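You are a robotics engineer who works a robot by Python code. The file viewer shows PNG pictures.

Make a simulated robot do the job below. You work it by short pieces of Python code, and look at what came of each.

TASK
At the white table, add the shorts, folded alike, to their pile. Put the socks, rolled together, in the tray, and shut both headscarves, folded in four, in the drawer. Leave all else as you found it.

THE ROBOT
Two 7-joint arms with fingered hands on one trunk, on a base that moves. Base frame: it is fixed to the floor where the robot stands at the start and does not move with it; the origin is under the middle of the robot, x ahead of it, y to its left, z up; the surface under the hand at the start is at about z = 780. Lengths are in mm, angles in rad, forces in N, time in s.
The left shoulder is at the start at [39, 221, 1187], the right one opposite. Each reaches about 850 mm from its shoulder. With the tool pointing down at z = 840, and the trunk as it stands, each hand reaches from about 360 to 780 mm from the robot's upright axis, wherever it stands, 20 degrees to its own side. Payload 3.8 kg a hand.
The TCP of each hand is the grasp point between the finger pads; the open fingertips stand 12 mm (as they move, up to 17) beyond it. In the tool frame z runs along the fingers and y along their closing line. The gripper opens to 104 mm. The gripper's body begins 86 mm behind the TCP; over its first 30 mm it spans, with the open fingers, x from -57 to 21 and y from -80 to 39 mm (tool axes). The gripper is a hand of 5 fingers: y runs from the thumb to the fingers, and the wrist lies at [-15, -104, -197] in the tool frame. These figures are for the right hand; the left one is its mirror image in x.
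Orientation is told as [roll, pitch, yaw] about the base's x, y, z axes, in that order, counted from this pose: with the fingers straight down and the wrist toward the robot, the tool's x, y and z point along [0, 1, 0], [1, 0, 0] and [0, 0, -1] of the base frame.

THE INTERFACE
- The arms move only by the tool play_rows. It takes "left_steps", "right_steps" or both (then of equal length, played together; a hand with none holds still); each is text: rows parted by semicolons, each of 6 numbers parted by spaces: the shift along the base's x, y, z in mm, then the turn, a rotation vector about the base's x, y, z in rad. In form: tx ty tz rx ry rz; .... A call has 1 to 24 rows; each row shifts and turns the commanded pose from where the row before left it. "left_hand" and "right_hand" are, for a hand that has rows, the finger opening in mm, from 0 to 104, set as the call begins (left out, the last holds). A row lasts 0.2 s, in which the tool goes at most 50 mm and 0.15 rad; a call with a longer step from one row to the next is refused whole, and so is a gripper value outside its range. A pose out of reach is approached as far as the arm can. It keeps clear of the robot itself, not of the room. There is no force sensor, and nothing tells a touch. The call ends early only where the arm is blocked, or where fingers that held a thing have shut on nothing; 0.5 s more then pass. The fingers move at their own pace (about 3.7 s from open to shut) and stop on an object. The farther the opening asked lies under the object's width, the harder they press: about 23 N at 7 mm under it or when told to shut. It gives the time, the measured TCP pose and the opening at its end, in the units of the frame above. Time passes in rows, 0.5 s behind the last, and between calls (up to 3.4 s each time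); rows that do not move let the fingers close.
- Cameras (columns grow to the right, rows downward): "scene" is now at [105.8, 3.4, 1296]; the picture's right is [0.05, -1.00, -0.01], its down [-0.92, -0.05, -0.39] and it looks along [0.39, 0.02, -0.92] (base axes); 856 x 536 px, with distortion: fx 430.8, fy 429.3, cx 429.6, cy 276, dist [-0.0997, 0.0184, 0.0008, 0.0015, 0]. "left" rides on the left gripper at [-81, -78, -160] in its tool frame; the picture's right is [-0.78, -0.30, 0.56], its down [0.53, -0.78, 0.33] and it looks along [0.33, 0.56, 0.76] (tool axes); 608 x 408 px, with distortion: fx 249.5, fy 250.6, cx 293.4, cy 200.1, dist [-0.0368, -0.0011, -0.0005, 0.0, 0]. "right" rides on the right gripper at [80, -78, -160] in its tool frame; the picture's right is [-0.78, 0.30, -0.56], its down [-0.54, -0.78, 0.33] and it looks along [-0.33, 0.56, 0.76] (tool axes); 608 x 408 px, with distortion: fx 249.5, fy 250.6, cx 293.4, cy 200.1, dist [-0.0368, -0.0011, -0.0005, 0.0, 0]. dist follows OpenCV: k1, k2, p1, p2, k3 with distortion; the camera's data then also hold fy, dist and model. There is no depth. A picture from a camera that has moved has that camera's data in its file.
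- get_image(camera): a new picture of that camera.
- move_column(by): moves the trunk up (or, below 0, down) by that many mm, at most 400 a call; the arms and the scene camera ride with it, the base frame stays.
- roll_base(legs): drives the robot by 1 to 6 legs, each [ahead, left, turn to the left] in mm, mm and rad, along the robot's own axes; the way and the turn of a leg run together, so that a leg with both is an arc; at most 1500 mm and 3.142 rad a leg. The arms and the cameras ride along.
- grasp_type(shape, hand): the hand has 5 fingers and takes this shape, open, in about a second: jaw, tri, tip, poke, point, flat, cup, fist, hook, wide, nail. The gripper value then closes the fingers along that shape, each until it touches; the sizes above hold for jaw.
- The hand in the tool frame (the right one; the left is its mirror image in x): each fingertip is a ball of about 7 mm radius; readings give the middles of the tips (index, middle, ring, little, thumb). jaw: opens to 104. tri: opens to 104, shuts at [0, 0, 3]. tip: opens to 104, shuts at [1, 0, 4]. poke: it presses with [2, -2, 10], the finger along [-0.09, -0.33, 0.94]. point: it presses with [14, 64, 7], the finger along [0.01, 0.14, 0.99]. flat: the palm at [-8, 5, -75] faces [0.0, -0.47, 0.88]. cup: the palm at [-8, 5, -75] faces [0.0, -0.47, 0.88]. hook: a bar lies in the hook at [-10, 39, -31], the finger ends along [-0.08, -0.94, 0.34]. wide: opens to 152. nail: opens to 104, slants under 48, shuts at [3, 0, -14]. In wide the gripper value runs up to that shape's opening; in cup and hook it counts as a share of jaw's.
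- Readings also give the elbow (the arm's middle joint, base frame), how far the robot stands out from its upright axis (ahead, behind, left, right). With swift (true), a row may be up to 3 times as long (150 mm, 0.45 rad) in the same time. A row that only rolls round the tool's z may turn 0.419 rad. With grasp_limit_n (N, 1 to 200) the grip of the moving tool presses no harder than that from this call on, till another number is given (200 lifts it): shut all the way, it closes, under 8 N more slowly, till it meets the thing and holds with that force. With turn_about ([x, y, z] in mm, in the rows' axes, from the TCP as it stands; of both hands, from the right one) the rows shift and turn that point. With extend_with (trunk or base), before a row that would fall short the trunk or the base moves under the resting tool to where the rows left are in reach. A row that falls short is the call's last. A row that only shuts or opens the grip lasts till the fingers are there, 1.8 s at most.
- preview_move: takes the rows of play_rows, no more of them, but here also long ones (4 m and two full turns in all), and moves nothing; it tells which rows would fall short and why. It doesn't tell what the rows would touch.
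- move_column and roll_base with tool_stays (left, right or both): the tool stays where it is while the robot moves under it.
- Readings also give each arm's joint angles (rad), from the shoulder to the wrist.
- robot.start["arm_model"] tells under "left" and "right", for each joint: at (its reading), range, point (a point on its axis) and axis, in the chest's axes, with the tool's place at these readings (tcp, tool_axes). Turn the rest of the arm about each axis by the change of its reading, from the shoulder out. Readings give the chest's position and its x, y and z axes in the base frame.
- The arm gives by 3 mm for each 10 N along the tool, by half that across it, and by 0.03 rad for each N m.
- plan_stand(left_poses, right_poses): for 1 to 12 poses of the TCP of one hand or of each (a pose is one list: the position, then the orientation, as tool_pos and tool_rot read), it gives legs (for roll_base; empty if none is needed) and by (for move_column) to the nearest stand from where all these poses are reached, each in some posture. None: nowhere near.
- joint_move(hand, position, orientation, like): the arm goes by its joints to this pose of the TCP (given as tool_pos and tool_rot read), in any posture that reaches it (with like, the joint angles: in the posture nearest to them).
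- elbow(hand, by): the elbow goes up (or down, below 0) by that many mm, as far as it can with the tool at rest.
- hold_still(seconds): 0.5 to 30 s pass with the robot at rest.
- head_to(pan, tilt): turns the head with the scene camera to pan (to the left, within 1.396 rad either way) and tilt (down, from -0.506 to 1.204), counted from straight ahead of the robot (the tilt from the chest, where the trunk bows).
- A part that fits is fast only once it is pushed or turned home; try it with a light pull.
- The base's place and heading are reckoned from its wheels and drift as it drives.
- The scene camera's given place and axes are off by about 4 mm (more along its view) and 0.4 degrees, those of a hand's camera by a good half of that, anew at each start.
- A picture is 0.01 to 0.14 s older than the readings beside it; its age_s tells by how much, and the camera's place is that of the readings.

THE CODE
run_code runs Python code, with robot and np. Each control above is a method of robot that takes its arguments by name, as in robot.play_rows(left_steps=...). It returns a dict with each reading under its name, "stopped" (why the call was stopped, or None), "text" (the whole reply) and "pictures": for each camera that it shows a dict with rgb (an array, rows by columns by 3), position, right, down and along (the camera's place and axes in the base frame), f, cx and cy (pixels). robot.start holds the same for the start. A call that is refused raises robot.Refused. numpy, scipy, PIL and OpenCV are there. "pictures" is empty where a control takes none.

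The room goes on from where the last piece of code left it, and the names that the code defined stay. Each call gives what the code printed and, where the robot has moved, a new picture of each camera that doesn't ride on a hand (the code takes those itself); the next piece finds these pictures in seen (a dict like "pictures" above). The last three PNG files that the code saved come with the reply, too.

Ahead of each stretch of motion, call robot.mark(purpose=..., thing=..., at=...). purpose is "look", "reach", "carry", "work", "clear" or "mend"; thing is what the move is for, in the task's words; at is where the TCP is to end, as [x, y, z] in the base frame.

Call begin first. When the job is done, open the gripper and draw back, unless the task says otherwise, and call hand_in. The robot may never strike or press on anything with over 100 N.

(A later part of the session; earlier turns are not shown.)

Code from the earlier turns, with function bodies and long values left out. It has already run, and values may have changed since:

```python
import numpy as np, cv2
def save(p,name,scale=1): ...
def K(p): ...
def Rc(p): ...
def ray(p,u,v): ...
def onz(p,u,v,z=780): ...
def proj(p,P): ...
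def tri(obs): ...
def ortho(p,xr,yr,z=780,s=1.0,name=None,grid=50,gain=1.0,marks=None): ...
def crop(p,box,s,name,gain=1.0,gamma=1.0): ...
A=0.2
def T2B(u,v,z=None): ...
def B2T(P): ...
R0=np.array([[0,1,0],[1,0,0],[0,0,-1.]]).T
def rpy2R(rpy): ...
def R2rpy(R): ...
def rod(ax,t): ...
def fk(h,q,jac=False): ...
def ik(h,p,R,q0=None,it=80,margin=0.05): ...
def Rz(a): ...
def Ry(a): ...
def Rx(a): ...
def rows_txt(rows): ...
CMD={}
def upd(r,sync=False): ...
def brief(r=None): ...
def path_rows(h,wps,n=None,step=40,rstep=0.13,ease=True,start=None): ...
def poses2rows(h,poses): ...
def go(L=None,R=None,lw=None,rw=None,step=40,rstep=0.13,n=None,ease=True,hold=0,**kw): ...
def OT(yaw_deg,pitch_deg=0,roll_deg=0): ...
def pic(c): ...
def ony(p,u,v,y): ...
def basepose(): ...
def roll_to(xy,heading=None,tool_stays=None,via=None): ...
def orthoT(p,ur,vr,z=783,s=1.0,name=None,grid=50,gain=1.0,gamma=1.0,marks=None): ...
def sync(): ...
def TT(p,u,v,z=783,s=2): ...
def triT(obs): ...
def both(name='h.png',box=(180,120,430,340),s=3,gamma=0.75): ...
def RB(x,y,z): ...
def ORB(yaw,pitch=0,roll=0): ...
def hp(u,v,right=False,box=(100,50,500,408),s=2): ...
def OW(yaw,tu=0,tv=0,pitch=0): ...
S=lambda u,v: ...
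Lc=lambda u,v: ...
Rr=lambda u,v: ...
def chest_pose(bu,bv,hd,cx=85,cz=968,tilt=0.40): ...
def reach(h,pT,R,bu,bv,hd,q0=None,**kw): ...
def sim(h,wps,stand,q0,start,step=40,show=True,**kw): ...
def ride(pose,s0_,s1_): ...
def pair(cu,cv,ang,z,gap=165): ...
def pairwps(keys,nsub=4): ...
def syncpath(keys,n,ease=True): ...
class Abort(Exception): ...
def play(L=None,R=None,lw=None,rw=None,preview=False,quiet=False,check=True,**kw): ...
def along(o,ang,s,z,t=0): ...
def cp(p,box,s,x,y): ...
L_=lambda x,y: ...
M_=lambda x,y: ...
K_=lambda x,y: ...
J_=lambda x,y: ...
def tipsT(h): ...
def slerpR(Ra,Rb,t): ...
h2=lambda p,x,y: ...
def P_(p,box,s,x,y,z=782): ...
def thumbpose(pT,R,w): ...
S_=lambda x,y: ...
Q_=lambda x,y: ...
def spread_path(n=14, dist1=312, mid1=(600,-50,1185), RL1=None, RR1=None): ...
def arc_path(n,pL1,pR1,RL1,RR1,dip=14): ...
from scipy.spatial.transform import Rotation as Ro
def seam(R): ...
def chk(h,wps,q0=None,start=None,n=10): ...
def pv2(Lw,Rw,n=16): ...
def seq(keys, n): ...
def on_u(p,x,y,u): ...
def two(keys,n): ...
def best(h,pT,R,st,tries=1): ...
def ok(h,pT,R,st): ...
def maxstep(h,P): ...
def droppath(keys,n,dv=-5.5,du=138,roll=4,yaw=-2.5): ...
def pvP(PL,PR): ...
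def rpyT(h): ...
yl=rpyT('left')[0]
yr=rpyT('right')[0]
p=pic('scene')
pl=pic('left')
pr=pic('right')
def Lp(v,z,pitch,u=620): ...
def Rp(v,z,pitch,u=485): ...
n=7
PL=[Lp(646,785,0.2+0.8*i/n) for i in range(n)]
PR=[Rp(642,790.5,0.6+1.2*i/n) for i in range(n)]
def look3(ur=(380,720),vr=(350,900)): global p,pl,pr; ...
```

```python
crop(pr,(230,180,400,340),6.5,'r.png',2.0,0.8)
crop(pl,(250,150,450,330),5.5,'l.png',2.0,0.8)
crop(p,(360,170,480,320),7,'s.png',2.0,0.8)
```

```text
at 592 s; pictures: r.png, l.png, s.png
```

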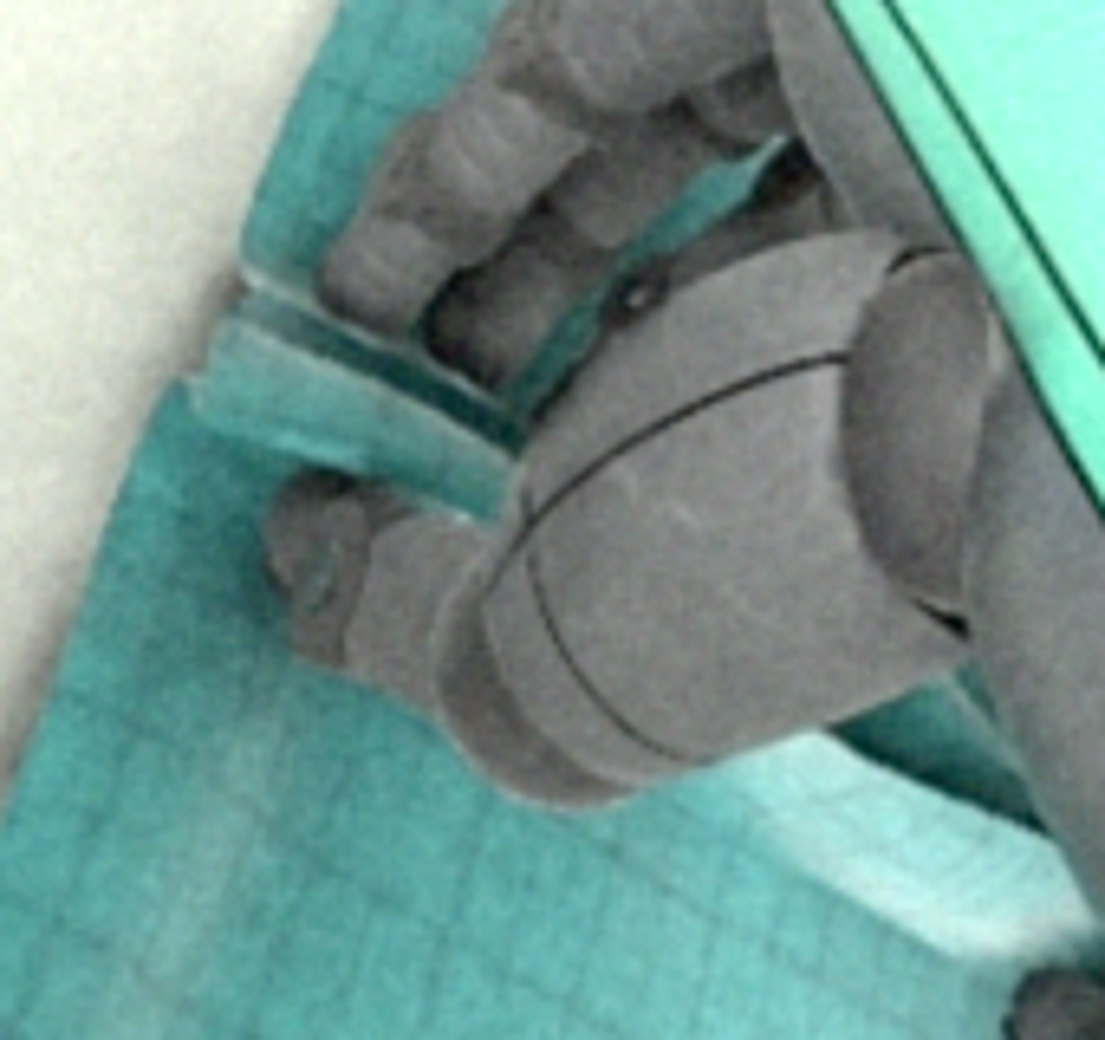

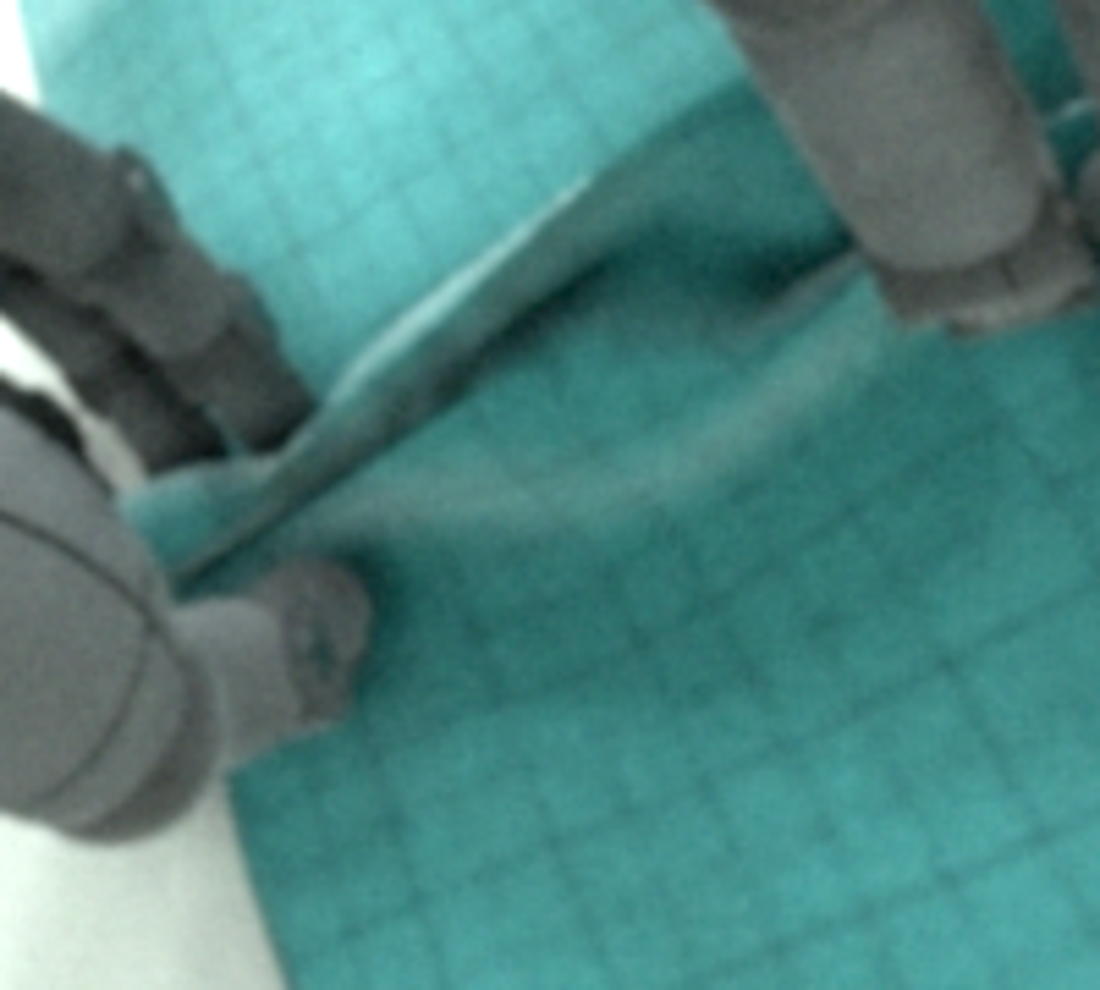

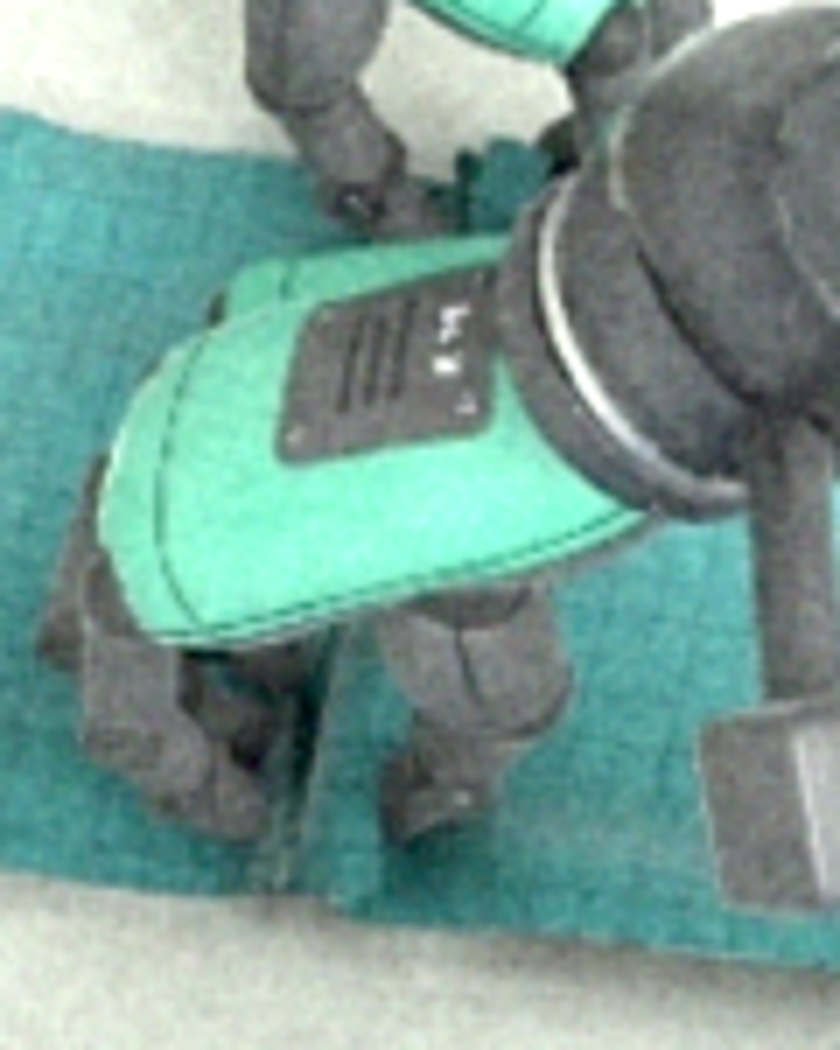

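```python
robot.mark(purpose='mend',thing='teal headscarf',at=[float(x) for x in T2B(485,642,792)])
n=7
PL=[Lp(646,785.5,0.5)]*n; PR=[Rp(642,791,0.9)]*n
play(PL,PR,lw=66,rw=66)
p=pic('scene'); pl=pic('left'); pr=pic('right')
crop(pr,(230,160,420,360),5.5,'r.png',2.0,0.8)
crop(pl,(250,130,480,350),4.8,'l.png',2.0,0.8)
orthoT(p,(380,720),(350,900),783,1.8,'o.png',50,1.5,0.85); print(tipsT('left'),tipsT('right'))
```

```text
left pos [479.8 754.8 788.3] T [620.2 644.4 788.3] rot [0.005, -0.016, -1.335] w 40.9 err [ 0.5 -1.5  2.8] elbow [160.1, 945.0, 1063.9]
right pos [347.5 726.  793.7] T [484.8 642.5 793.7] rot [-0.005, -0.018, 1.81] w 41.3 err [-0.3  0.4  2.7] elbow [301.9, 307.0, 983.0]
t 593.6 base [-6.6, 544.8, 0.301] chest [-10.7, 541.4, 1189.8] stopped None
[[615.4 618.4 786. ]
 [632.4 615.3 785.7]
 [648.8 620.2 787.4]
 [663.4 619.6 800.5]
 [619.2 665.6 786.2]] [[478.3 668.  790.1]
 [494.  670.5 790.3]
 [510.4 669.2 794. ]
 [525.8 671.3 805.7]
 [485.5 617.4 791.5]]
at 594 s; pictures: scene, r.png, l.png, o.png
```

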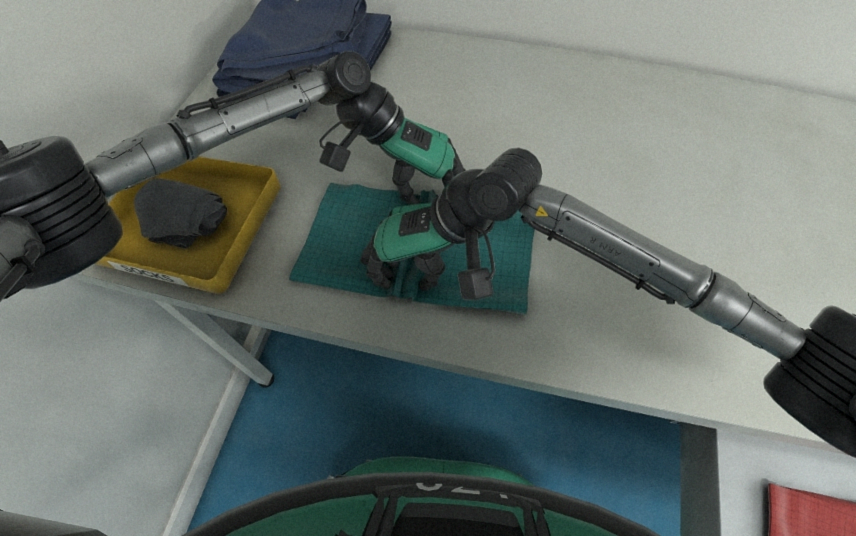

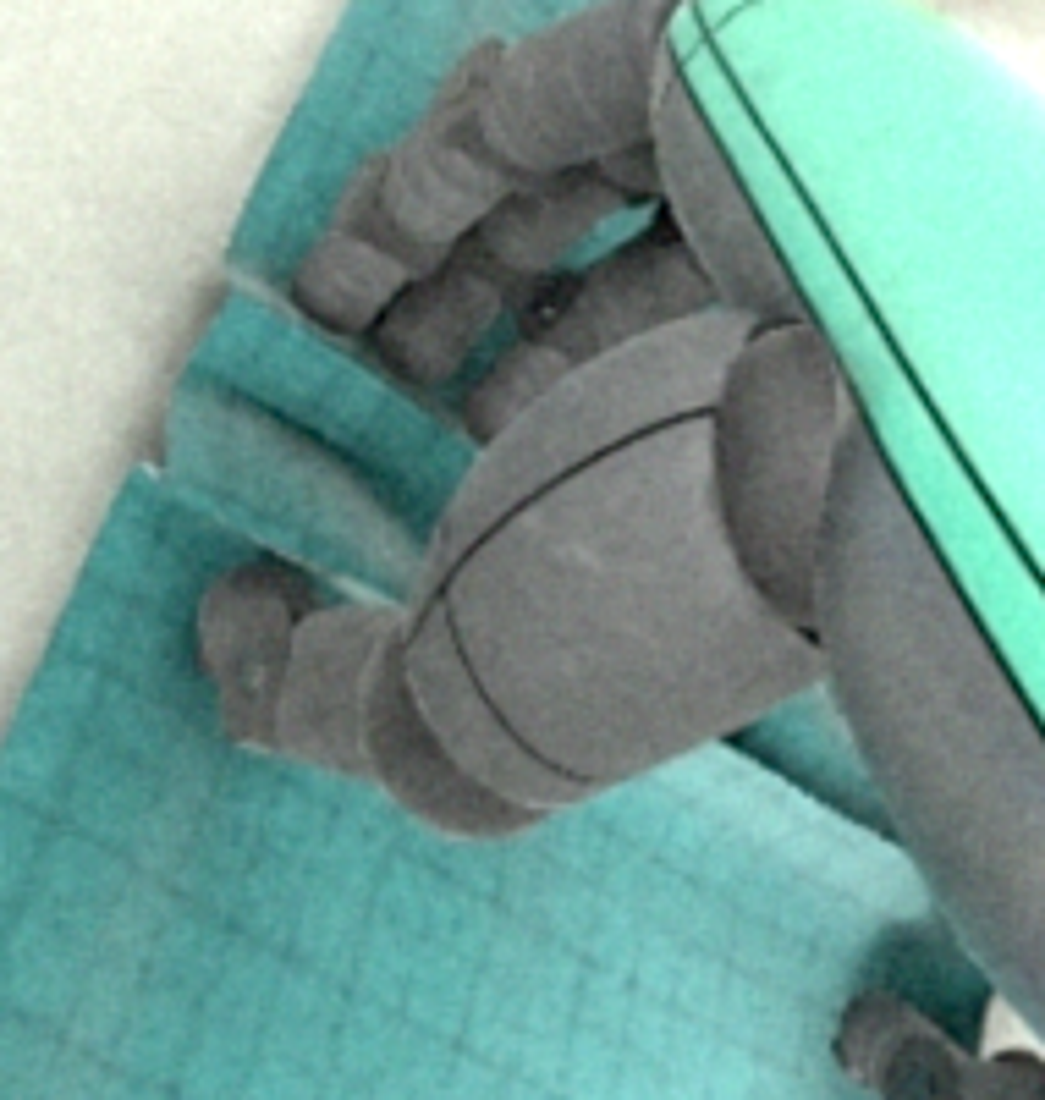

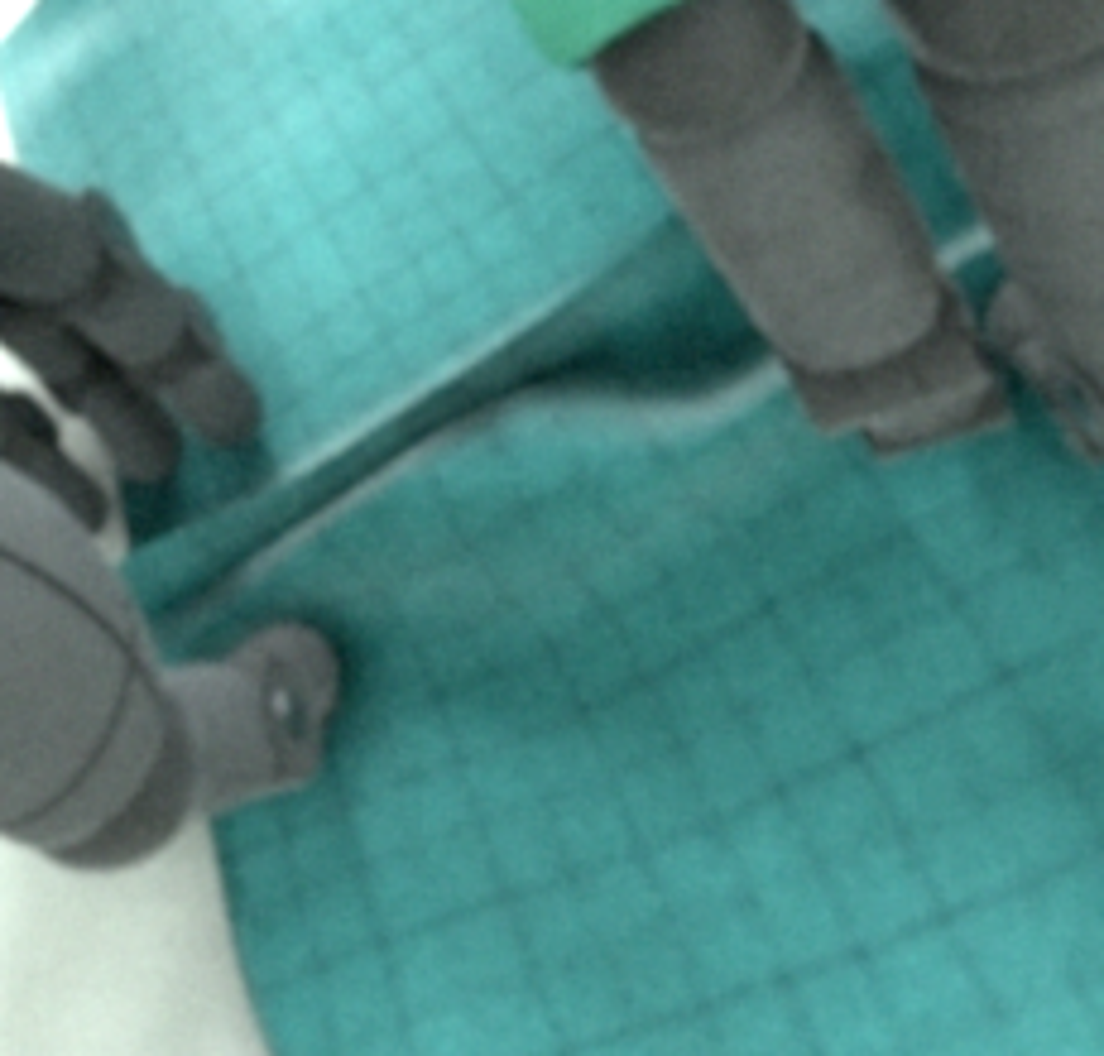

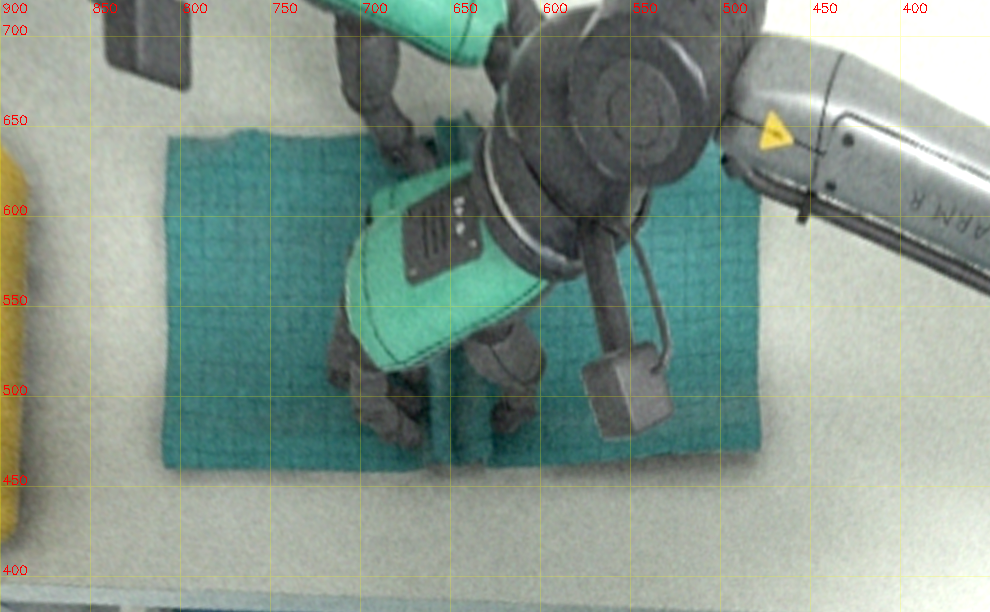

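```python
n=9
PL=[Lp(646,786.7,0.5)]*n; PR=[Rp(642,792,0.9)]*n
play(PL,PR,lw=88,rw=88)
p=pic('scene'); pl=pic('left'); pr=pic('right')
crop(pr,(230,160,420,360),5.5,'r.png',2.0,0.8)
crop(pl,(250,130,480,350),4.8,'l.png',2.0,0.8)
orthoT(p,(380,720),(350,900),783,1.8,'o.png',50,1.5,0.85); print(tipsT('left'),tipsT('right'))
```

```text
left pos [479.8 754.7 789.6] T [620.2 644.3 789.6] rot [0.005, -0.012, -1.336] w 72.4 err [ 0.5 -1.6  2.9] elbow [160.0, 945.0, 1065.1]
right pos [347.5 725.8 793.9] T [484.8 642.3 793.9] rot [-0.005, -0.014, 1.81] w 82.9 err [-0.3  0.2  1.9] elbow [301.9, 307.0, 983.0]
t 596.2 base [-6.6, 544.8, 0.301] chest [-10.4, 541.6, 1189.7] stopped None
[[616.3 600.7 785.9]
 [632.6 600.  785.9]
 [650.2 604.8 790. ]
 [663.5 604.3 803.9]
 [618.2 686.1 785.8]] [[476.5 687.4 789. ]
 [493.7 693.  790.9]
 [510.2 686.9 794.5]
 [524.7 690.2 808.4]
 [486.7 595.5 790.1]]
at 596 s; pictures: scene, r.png, l.png, o.png
```

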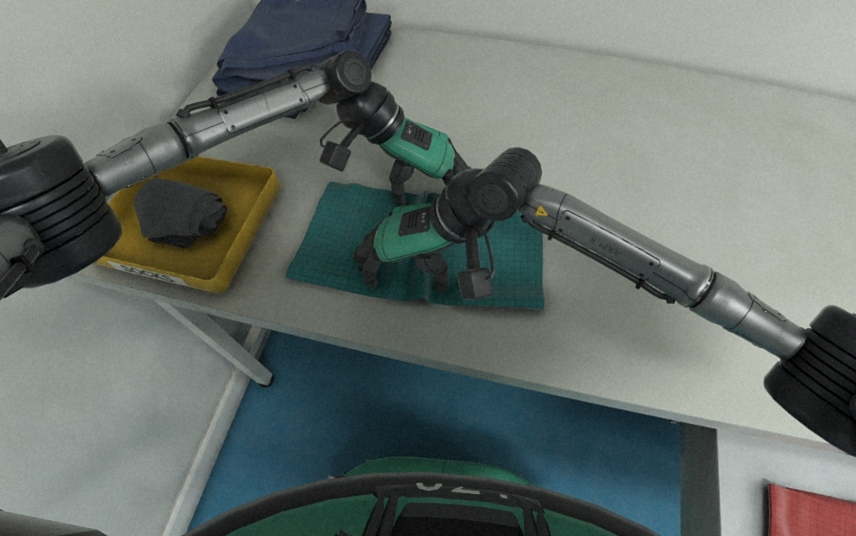

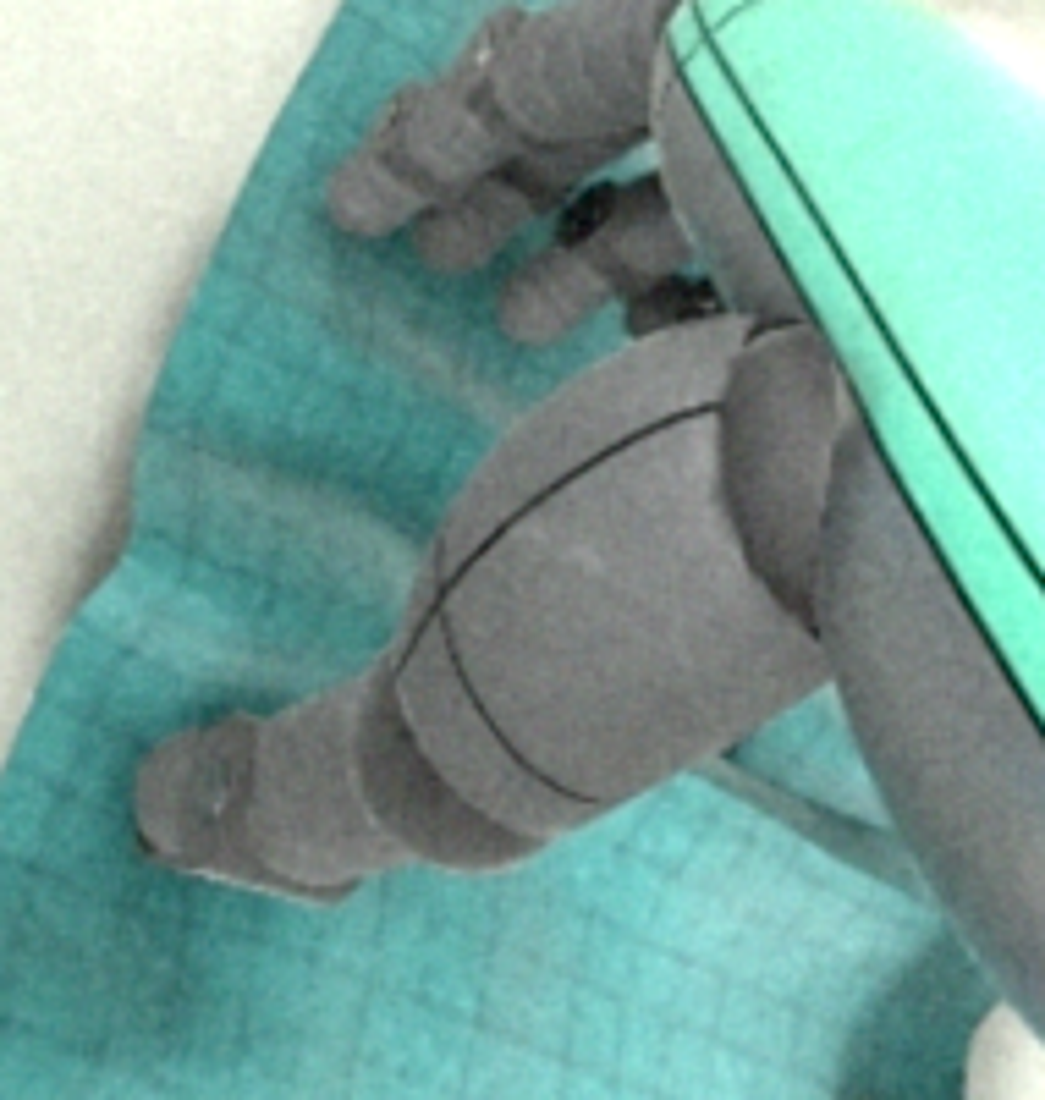

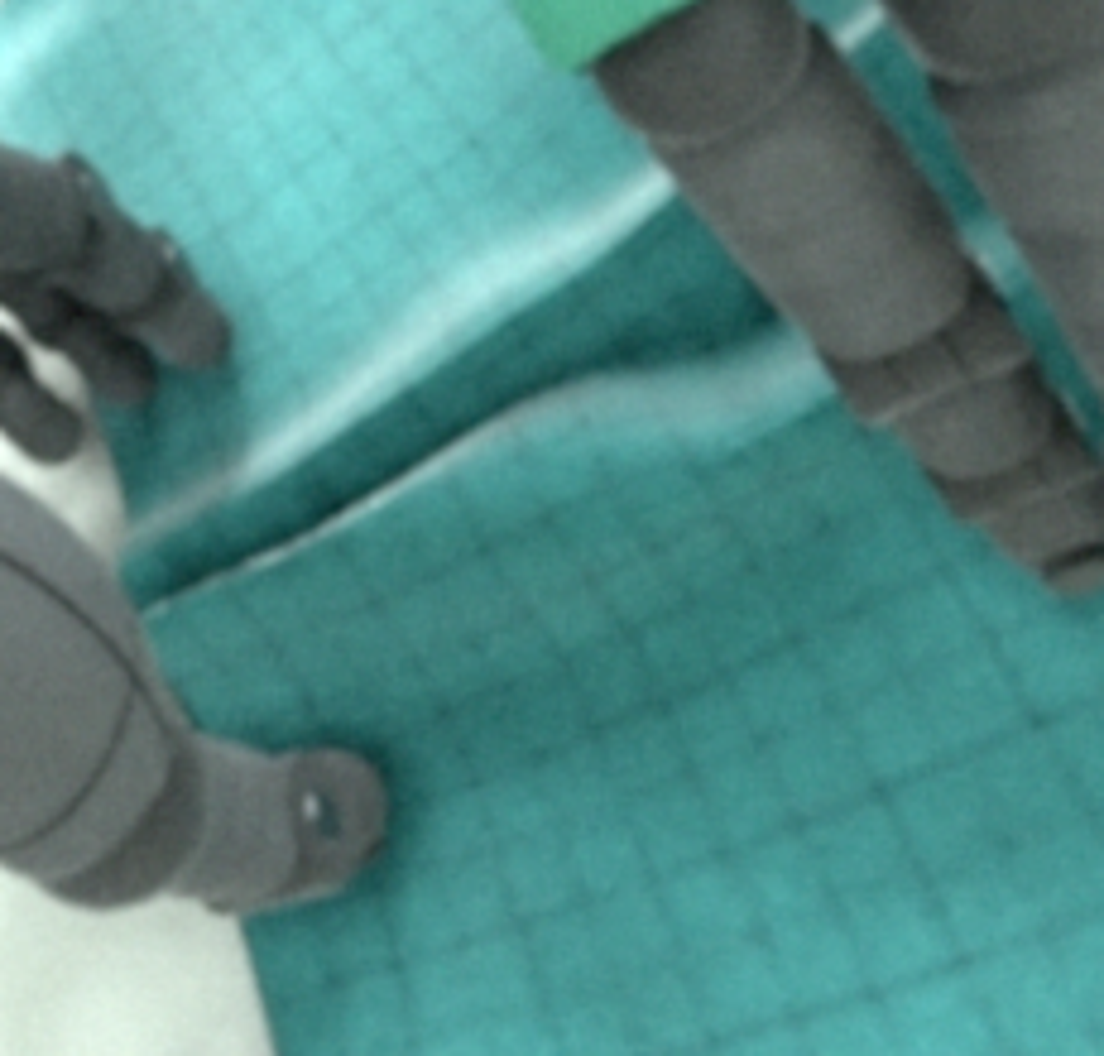

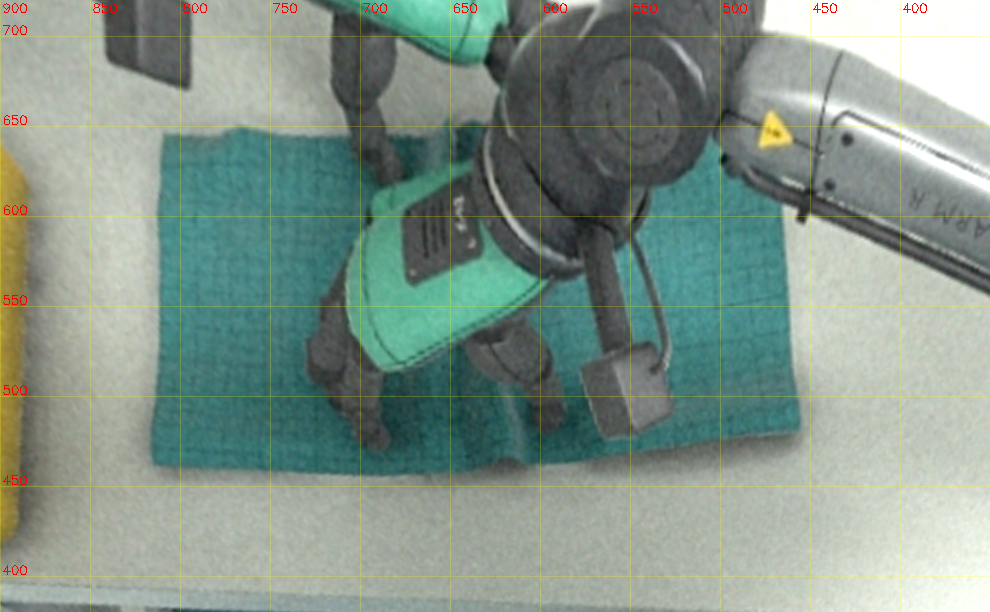

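```python
play([Lp(645,795,0.5),Lp(643,798,0.5),Lp(641,798,0.5),Lp(640,798,0.5),Lp(640,798,0.5),Lp(640,797,0.5),Lp(640,792,0.5)],
     [Rp(641,801,0.9),Rp(640,805,0.9),Rp(639,805,0.9),Rp(638,805,0.9),Rp(638,805,0.9),Rp(638,804,0.9),Rp(638,799,0.9)],lw=54,rw=66,quiet=True)
play([Lp(640.5,785.5,0.5)],[Rp(638,790.8,0.9)])
p=pic('scene'); pl=pic('left'); pr=pic('right')
crop(pr,(230,160,420,360),5.5,'r.png',2.0,0.8)
crop(pl,(250,130,480,350),4.8,'l.png',2.0,0.8)
orthoT(p,(380,720),(350,900),783,1.8,'o.png',50,1.5,0.85); print(tipsT('left'),tipsT('right'))
```

```text
!! stopped in row 4 (left hand): the held thing left the tool; the commanded pose is now the measured one ['stopped in row 4 (left hand): the held thing left the tool; the commanded pose is now the measured one']
left pos [480.4 750.9 798.1] T [620.  640.5 798.1] rot [0.002, -0.012, -1.335] w 50.0 err [-0.1  0.5  6.1] elbow [161.0, 945.9, 1068.0]
right pos [347.9 723.1 805.1] T [484.6 639.6 805.1] rot [-0.003, -0.018, 1.81] w 64.0 err [-0.7  1.5  6.1] elbow [304.1, 302.9, 986.2]
t 597.2 base [-6.6, 544.8, 0.301] chest [-9.8, 542.0, 1189.8] stopped stopped in row 4 (left hand): the held thing left the tool; the commanded pose is now the measured one
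Traceback (most recent call last):
  File "code242", line 2, in <module>
    play([Lp(645,795,0.5),Lp(643,798,0.5),Lp(641,798,0.5),Lp(640,798,0.5),Lp(640,798,0.5),Lp(640,797,0.5),Lp(640,792,0.5)],
    ~~~~^^^^^^^^^^^^^^^^^^^^^^^^^^^^^^^^^^^^^^^^^^^^^^^^^^^^^^^^^^^^^^^^^^^^^^^^^^^^^^^^^^^^^^^^^^^^^^^^^^^^^^^^^^^^^^^^^^^
  File "code55", line 23, in play
    print('!!',r['stopped'],odd); brief(); sync(); raise Abort('stopped')
                                                   ^^^^^^^^^^^^^^^^^^^^^^
Abort: stopped
at 597 s; pictures: scene
```

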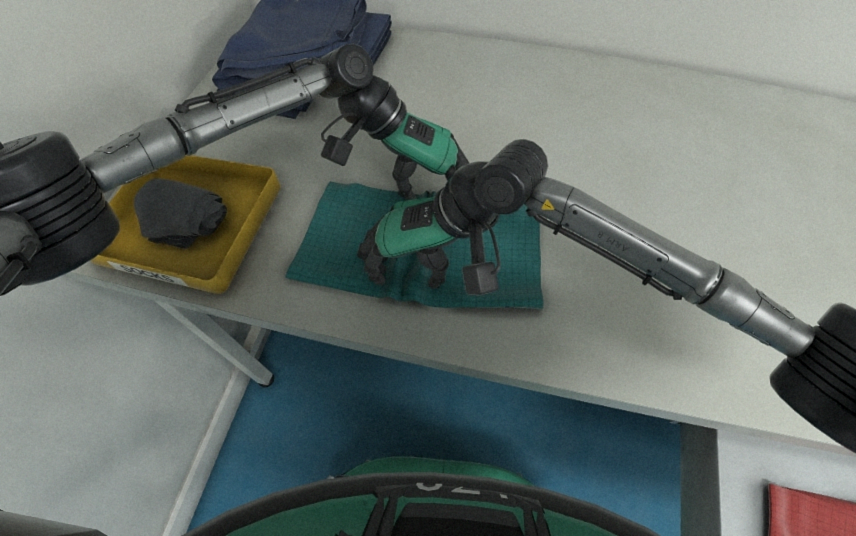

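```python
p=pic('scene'); pl=pic('left'); pr=pic('right')
crop(pr,(230,160,420,360),5.5,'r.png',2.0,0.8)
crop(pl,(250,130,480,350),4.8,'l.png',2.0,0.8)
orthoT(p,(380,720),(350,900),783,1.8,'o.png',50,1.5,0.85); print(tipsT('left'),tipsT('right'))
```

```text
[[615.2 606.2 794.7]
 [631.9 606.8 794.6]
 [648.5 607.5 798.6]
 [664.8 605.2 810.5]
 [619.1 671.4 795. ]] [[476.9 678.  801.8]
 [494.4 678.6 802.2]
 [509.7 680.9 805.6]
 [524.6 683.3 817.5]
 [485.9 601.7 800.1]]
at 597 s; pictures: r.png, l.png, o.png
```

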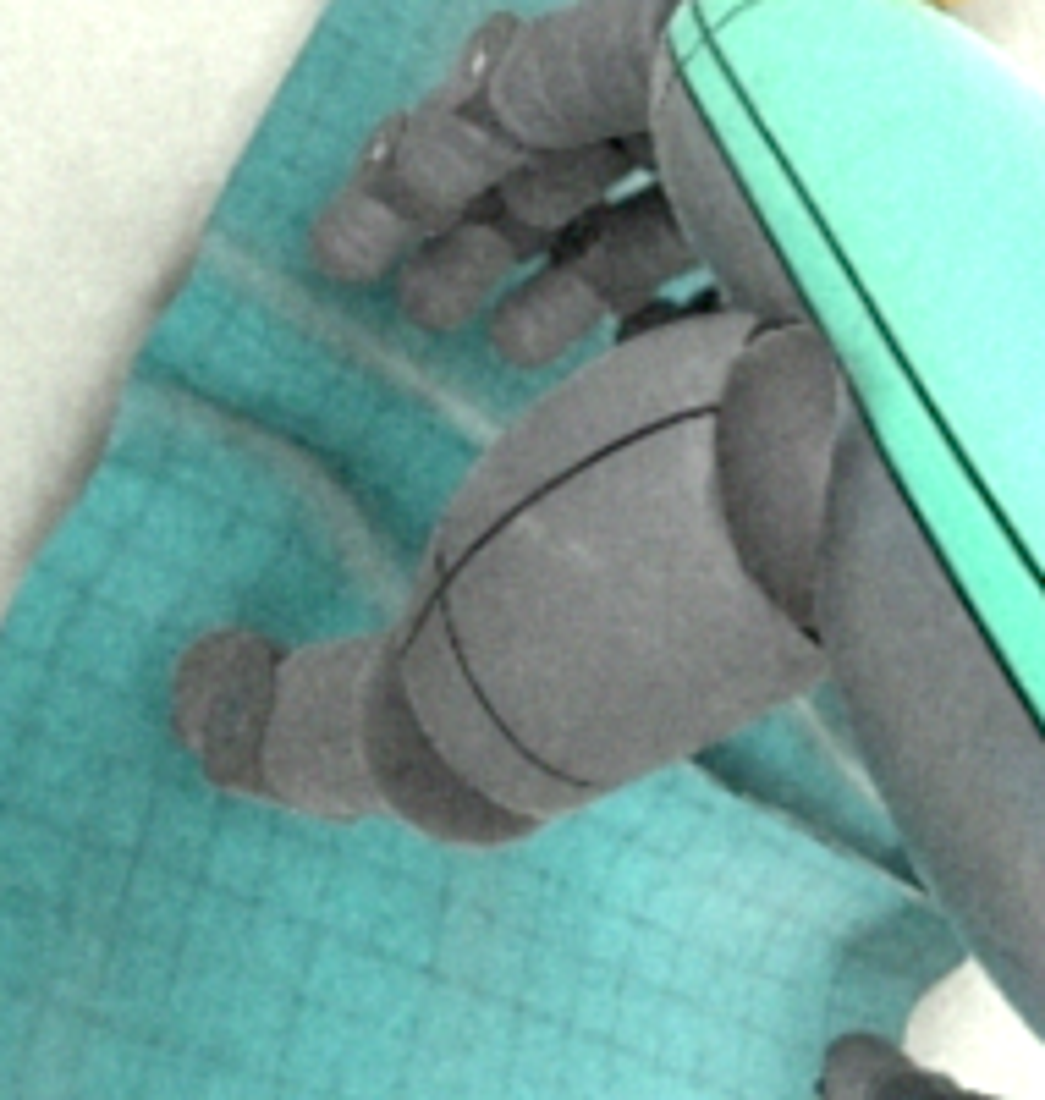

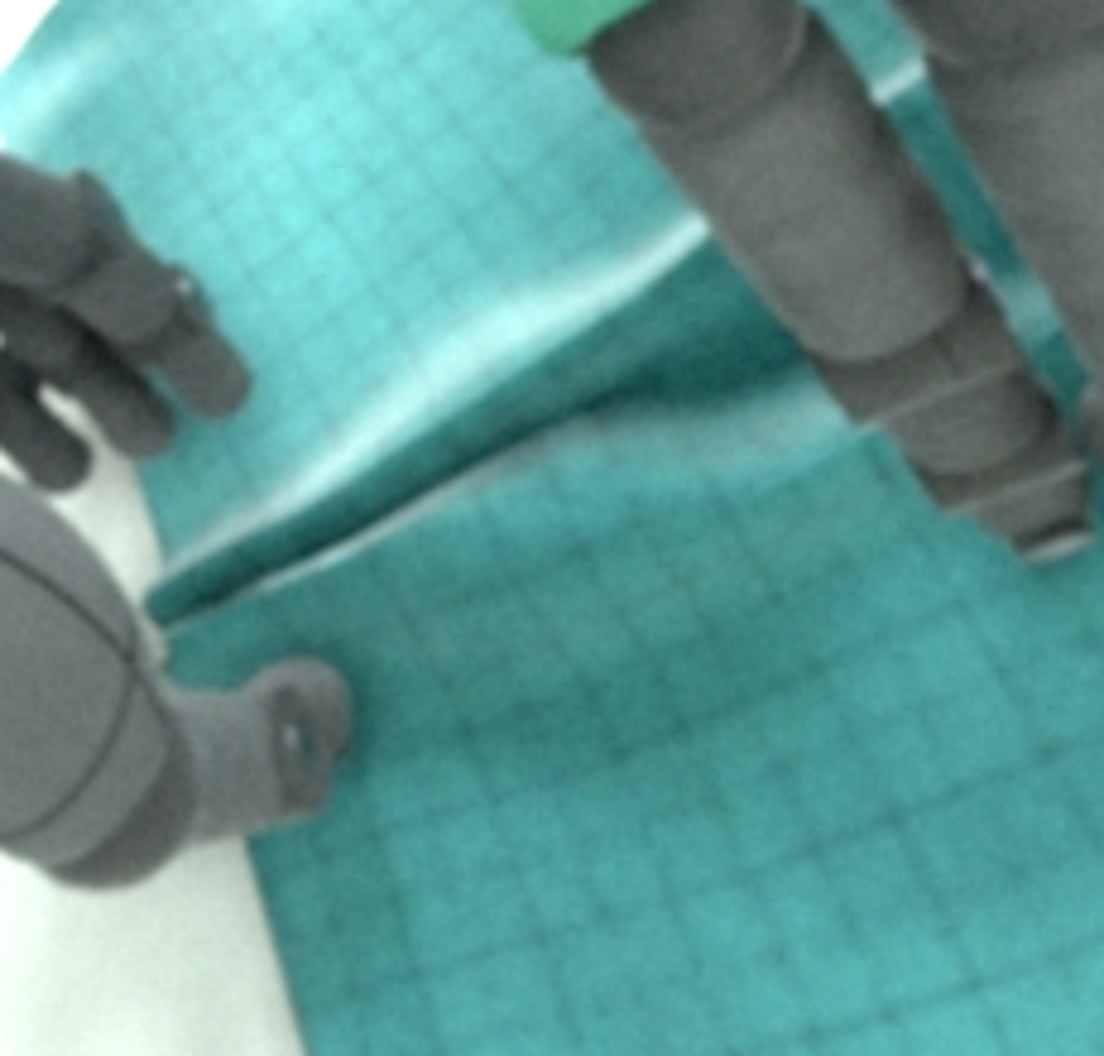

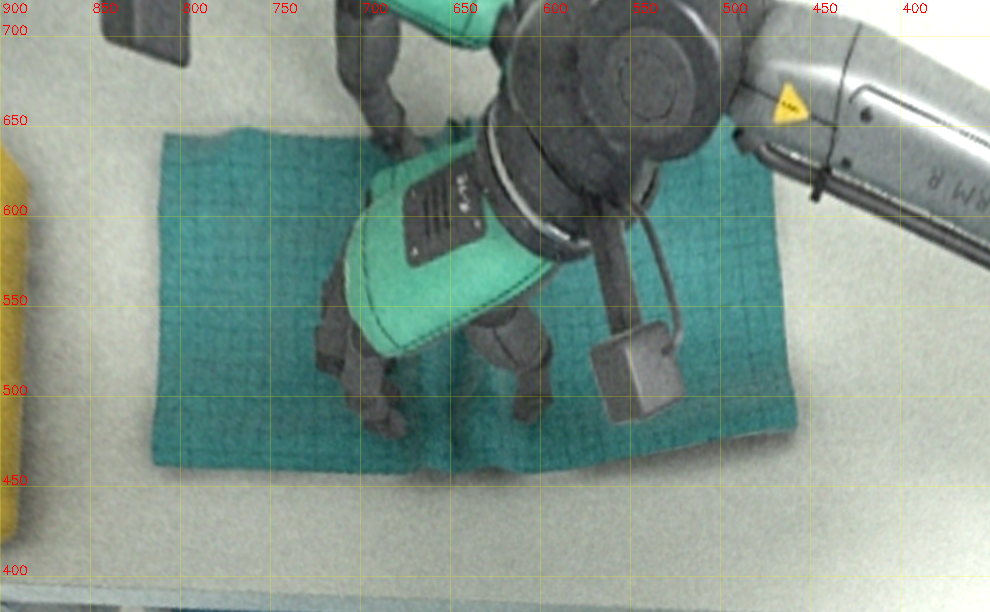

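```python
robot.mark(purpose='work',thing='teal headscarf',at=[float(x) for x in T2B(485,639,792)])
play([Lp(642,790,0.5),Lp(643,785,0.5)],[Rp(639,797,0.9),Rp(638.5,790.5,0.9)],quiet=True); print(tipsT('left'),tipsT('right'))
n=6
PL=[Lp(643,785,0.5+0.8*i/n) for i in range(n)]; PR=[Rp(638.5,790.5,0.9+1.2*i/n) for i in range(n)]
play(PL,PR,lw=34,rw=36)
p=pic('scene'); pl=pic('left'); pr=pic('right')
crop(pr,(230,160,420,360),5.5,'r.png',2.0,0.8)
crop(pl,(250,130,480,350),4.8,'l.png',2.0,0.8)
orthoT(p,(380,720),(350,900),783,1.8,'o.png',50,1.5,0.85); print(tipsT('left'),tipsT('right'))
```

```text
[[615.3 606.9 785.7]
 [632.  607.3 786.3]
 [648.5 608.3 789.7]
 [663.2 606.3 801.7]
 [618.6 675.1 785.2]] [[477.5 677.9 790.6]
 [494.5 679.1 790.9]
 [509.7 680.2 794.5]
 [524.5 682.6 806.5]
 [487.3 597.5 789.3]]
left pos [480.2 752.3 788.4] T [620.1 641.9 788.4] rot [0.003, -0.024, -1.335] w 20.6 err [ 0.3 -1.1  3.4] elbow [159.8, 943.0, 1062.1]
right pos [347.8 722.7 794. ] T [484.4 639.2 794. ] rot [-0.007, -0.031, 1.801] w 10.5 err [-0.7  0.6  3.5] elbow [299.9, 300.9, 982.0]
t 600.9 base [-6.6, 544.8, 0.301] chest [-10.8, 541.5, 1189.8] stopped None
[[614.4 628.4 785.4]
 [631.5 625.5 785.6]
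 [648.1 632.6 788.7]
 [663.  631.6 799.9]
 [620.5 657.6 785.7]] [[478.3 649.  790.3]
 [495.2 650.  789.7]
 [511.9 645.6 793.2]
 [527.4 647.1 806.6]
 [484.9 625.7 791.3]]
at 601 s; pictures: scene, r.png, l.png, o.png
```

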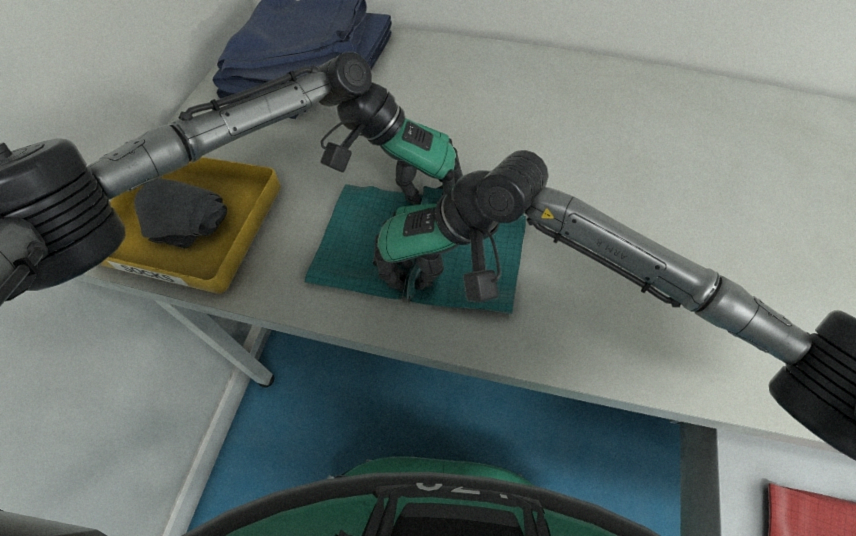

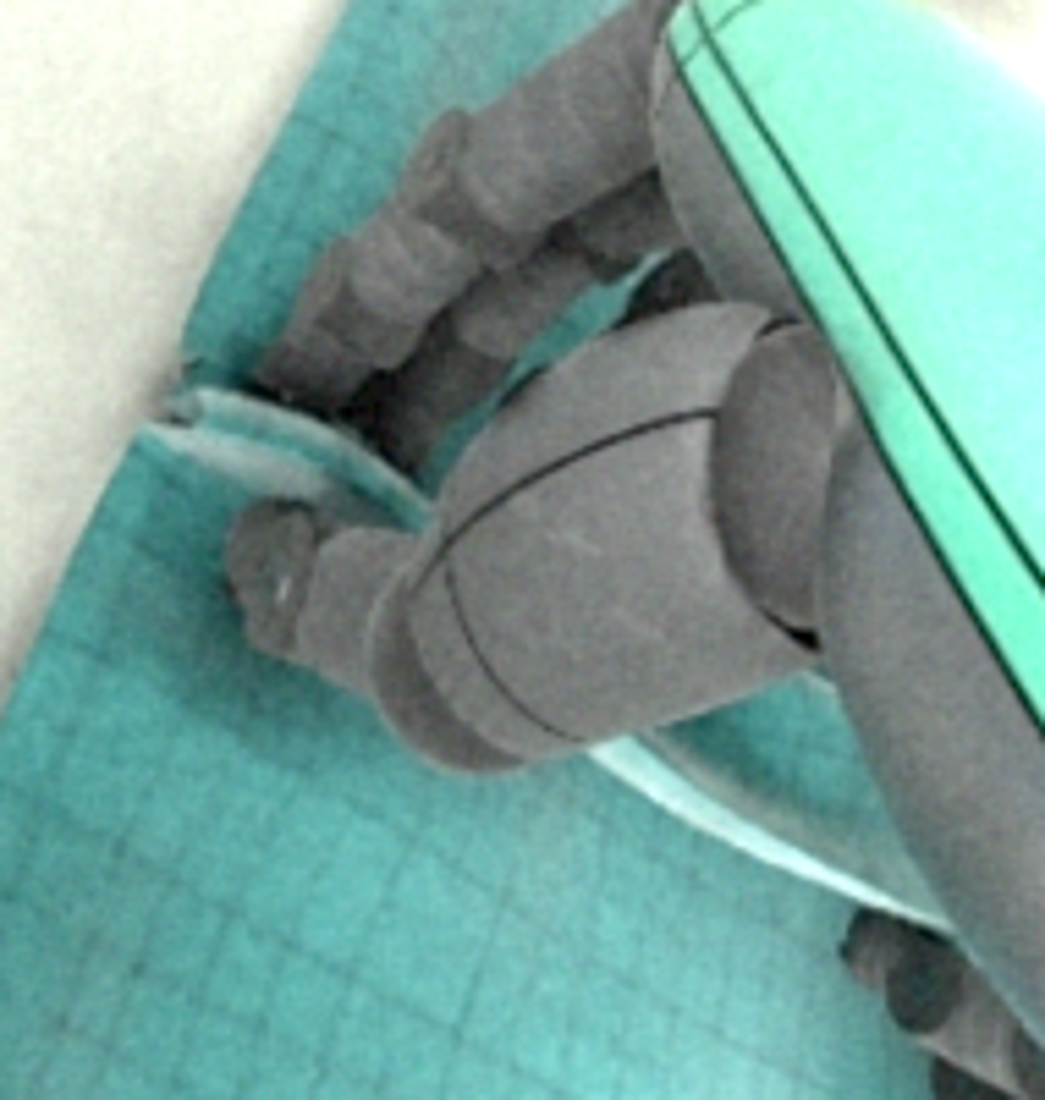

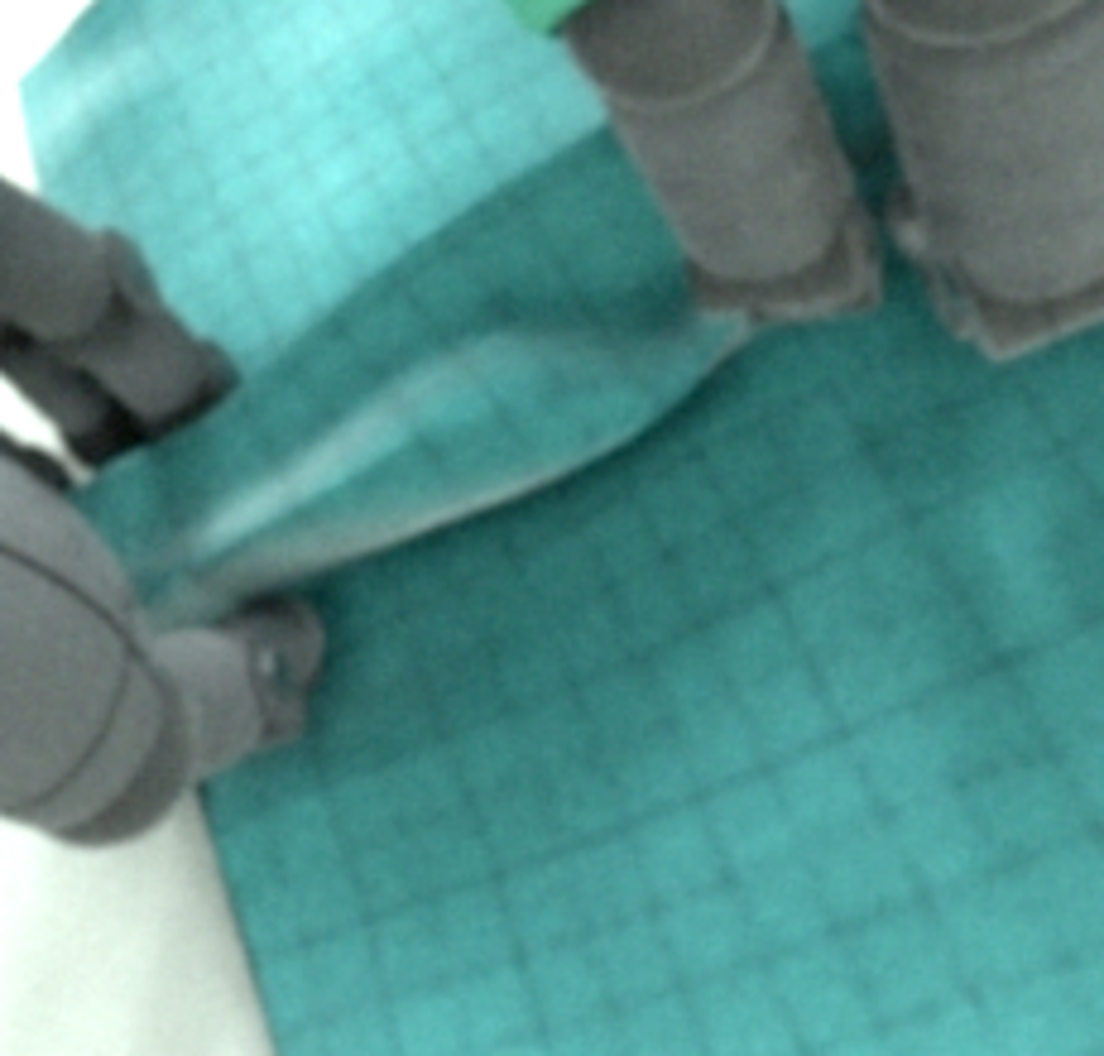

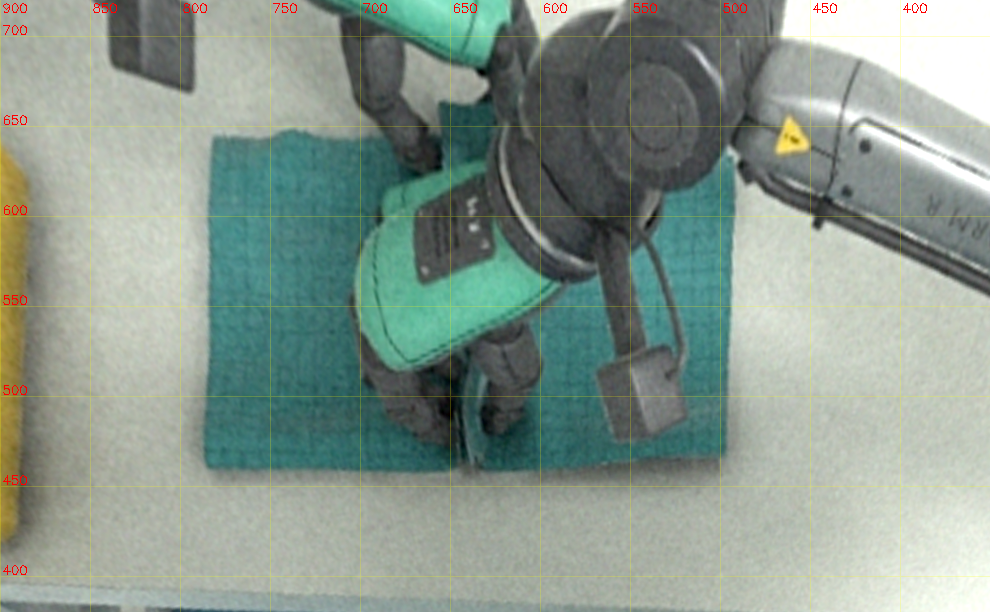

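```python
play([Lp(642.5,787,8),Lp(642,789.5,15),Lp(636,789.5,15),Lp(630.5,789.5,15)],
     [Rp(639,792.5,9),Rp(639,794.8,16),Rp(642,794.8,16),Rp(644,794.8,16)],lw=21,rw=20)
p=pic('scene'); pl=pic('left'); pr=pic('right')
orthoT(pl,(380,720),(350,900),779,1.8,'o2.png',50,1.5,0.85)
orthoT(p,(380,720),(350,900),783,1.8,'o.png',50,1.5,0.85); print(tipsT('left'),tipsT('right'))
```

```text
left pos [482.4 741.3 793.4] T [620.1 630.7 793.4] rot [0.003, -0.262, -1.339] w 20.3 err [0.  0.2 3.9] elbow [147.0, 940.1, 1039.0]
right pos [347.5 726.6 798.8] T [484.9 643.1 798.8] rot [-0.004, -0.276, 1.806] w 19.6 err [ 0.1 -0.9  4. ] elbow [279.0, 273.7, 968.9]
t 602.3 base [-6.6, 544.8, 0.301] chest [-11.1, 541.4, 1189.8] stopped None
[[615.5 613.9 794.2]
 [631.9 612.9 794.9]
 [648.9 613.9 797.7]
 [663.3 615.9 809.9]
 [620.  646.7 786.1]] [[478.3 659.7 799.1]
 [494.9 661.2 799.4]
 [512.1 660.7 802.7]
 [526.3 661.  815.6]
 [486.1 627.7 791. ]]
at 602 s; pictures: scene, o2.png, o.png
```

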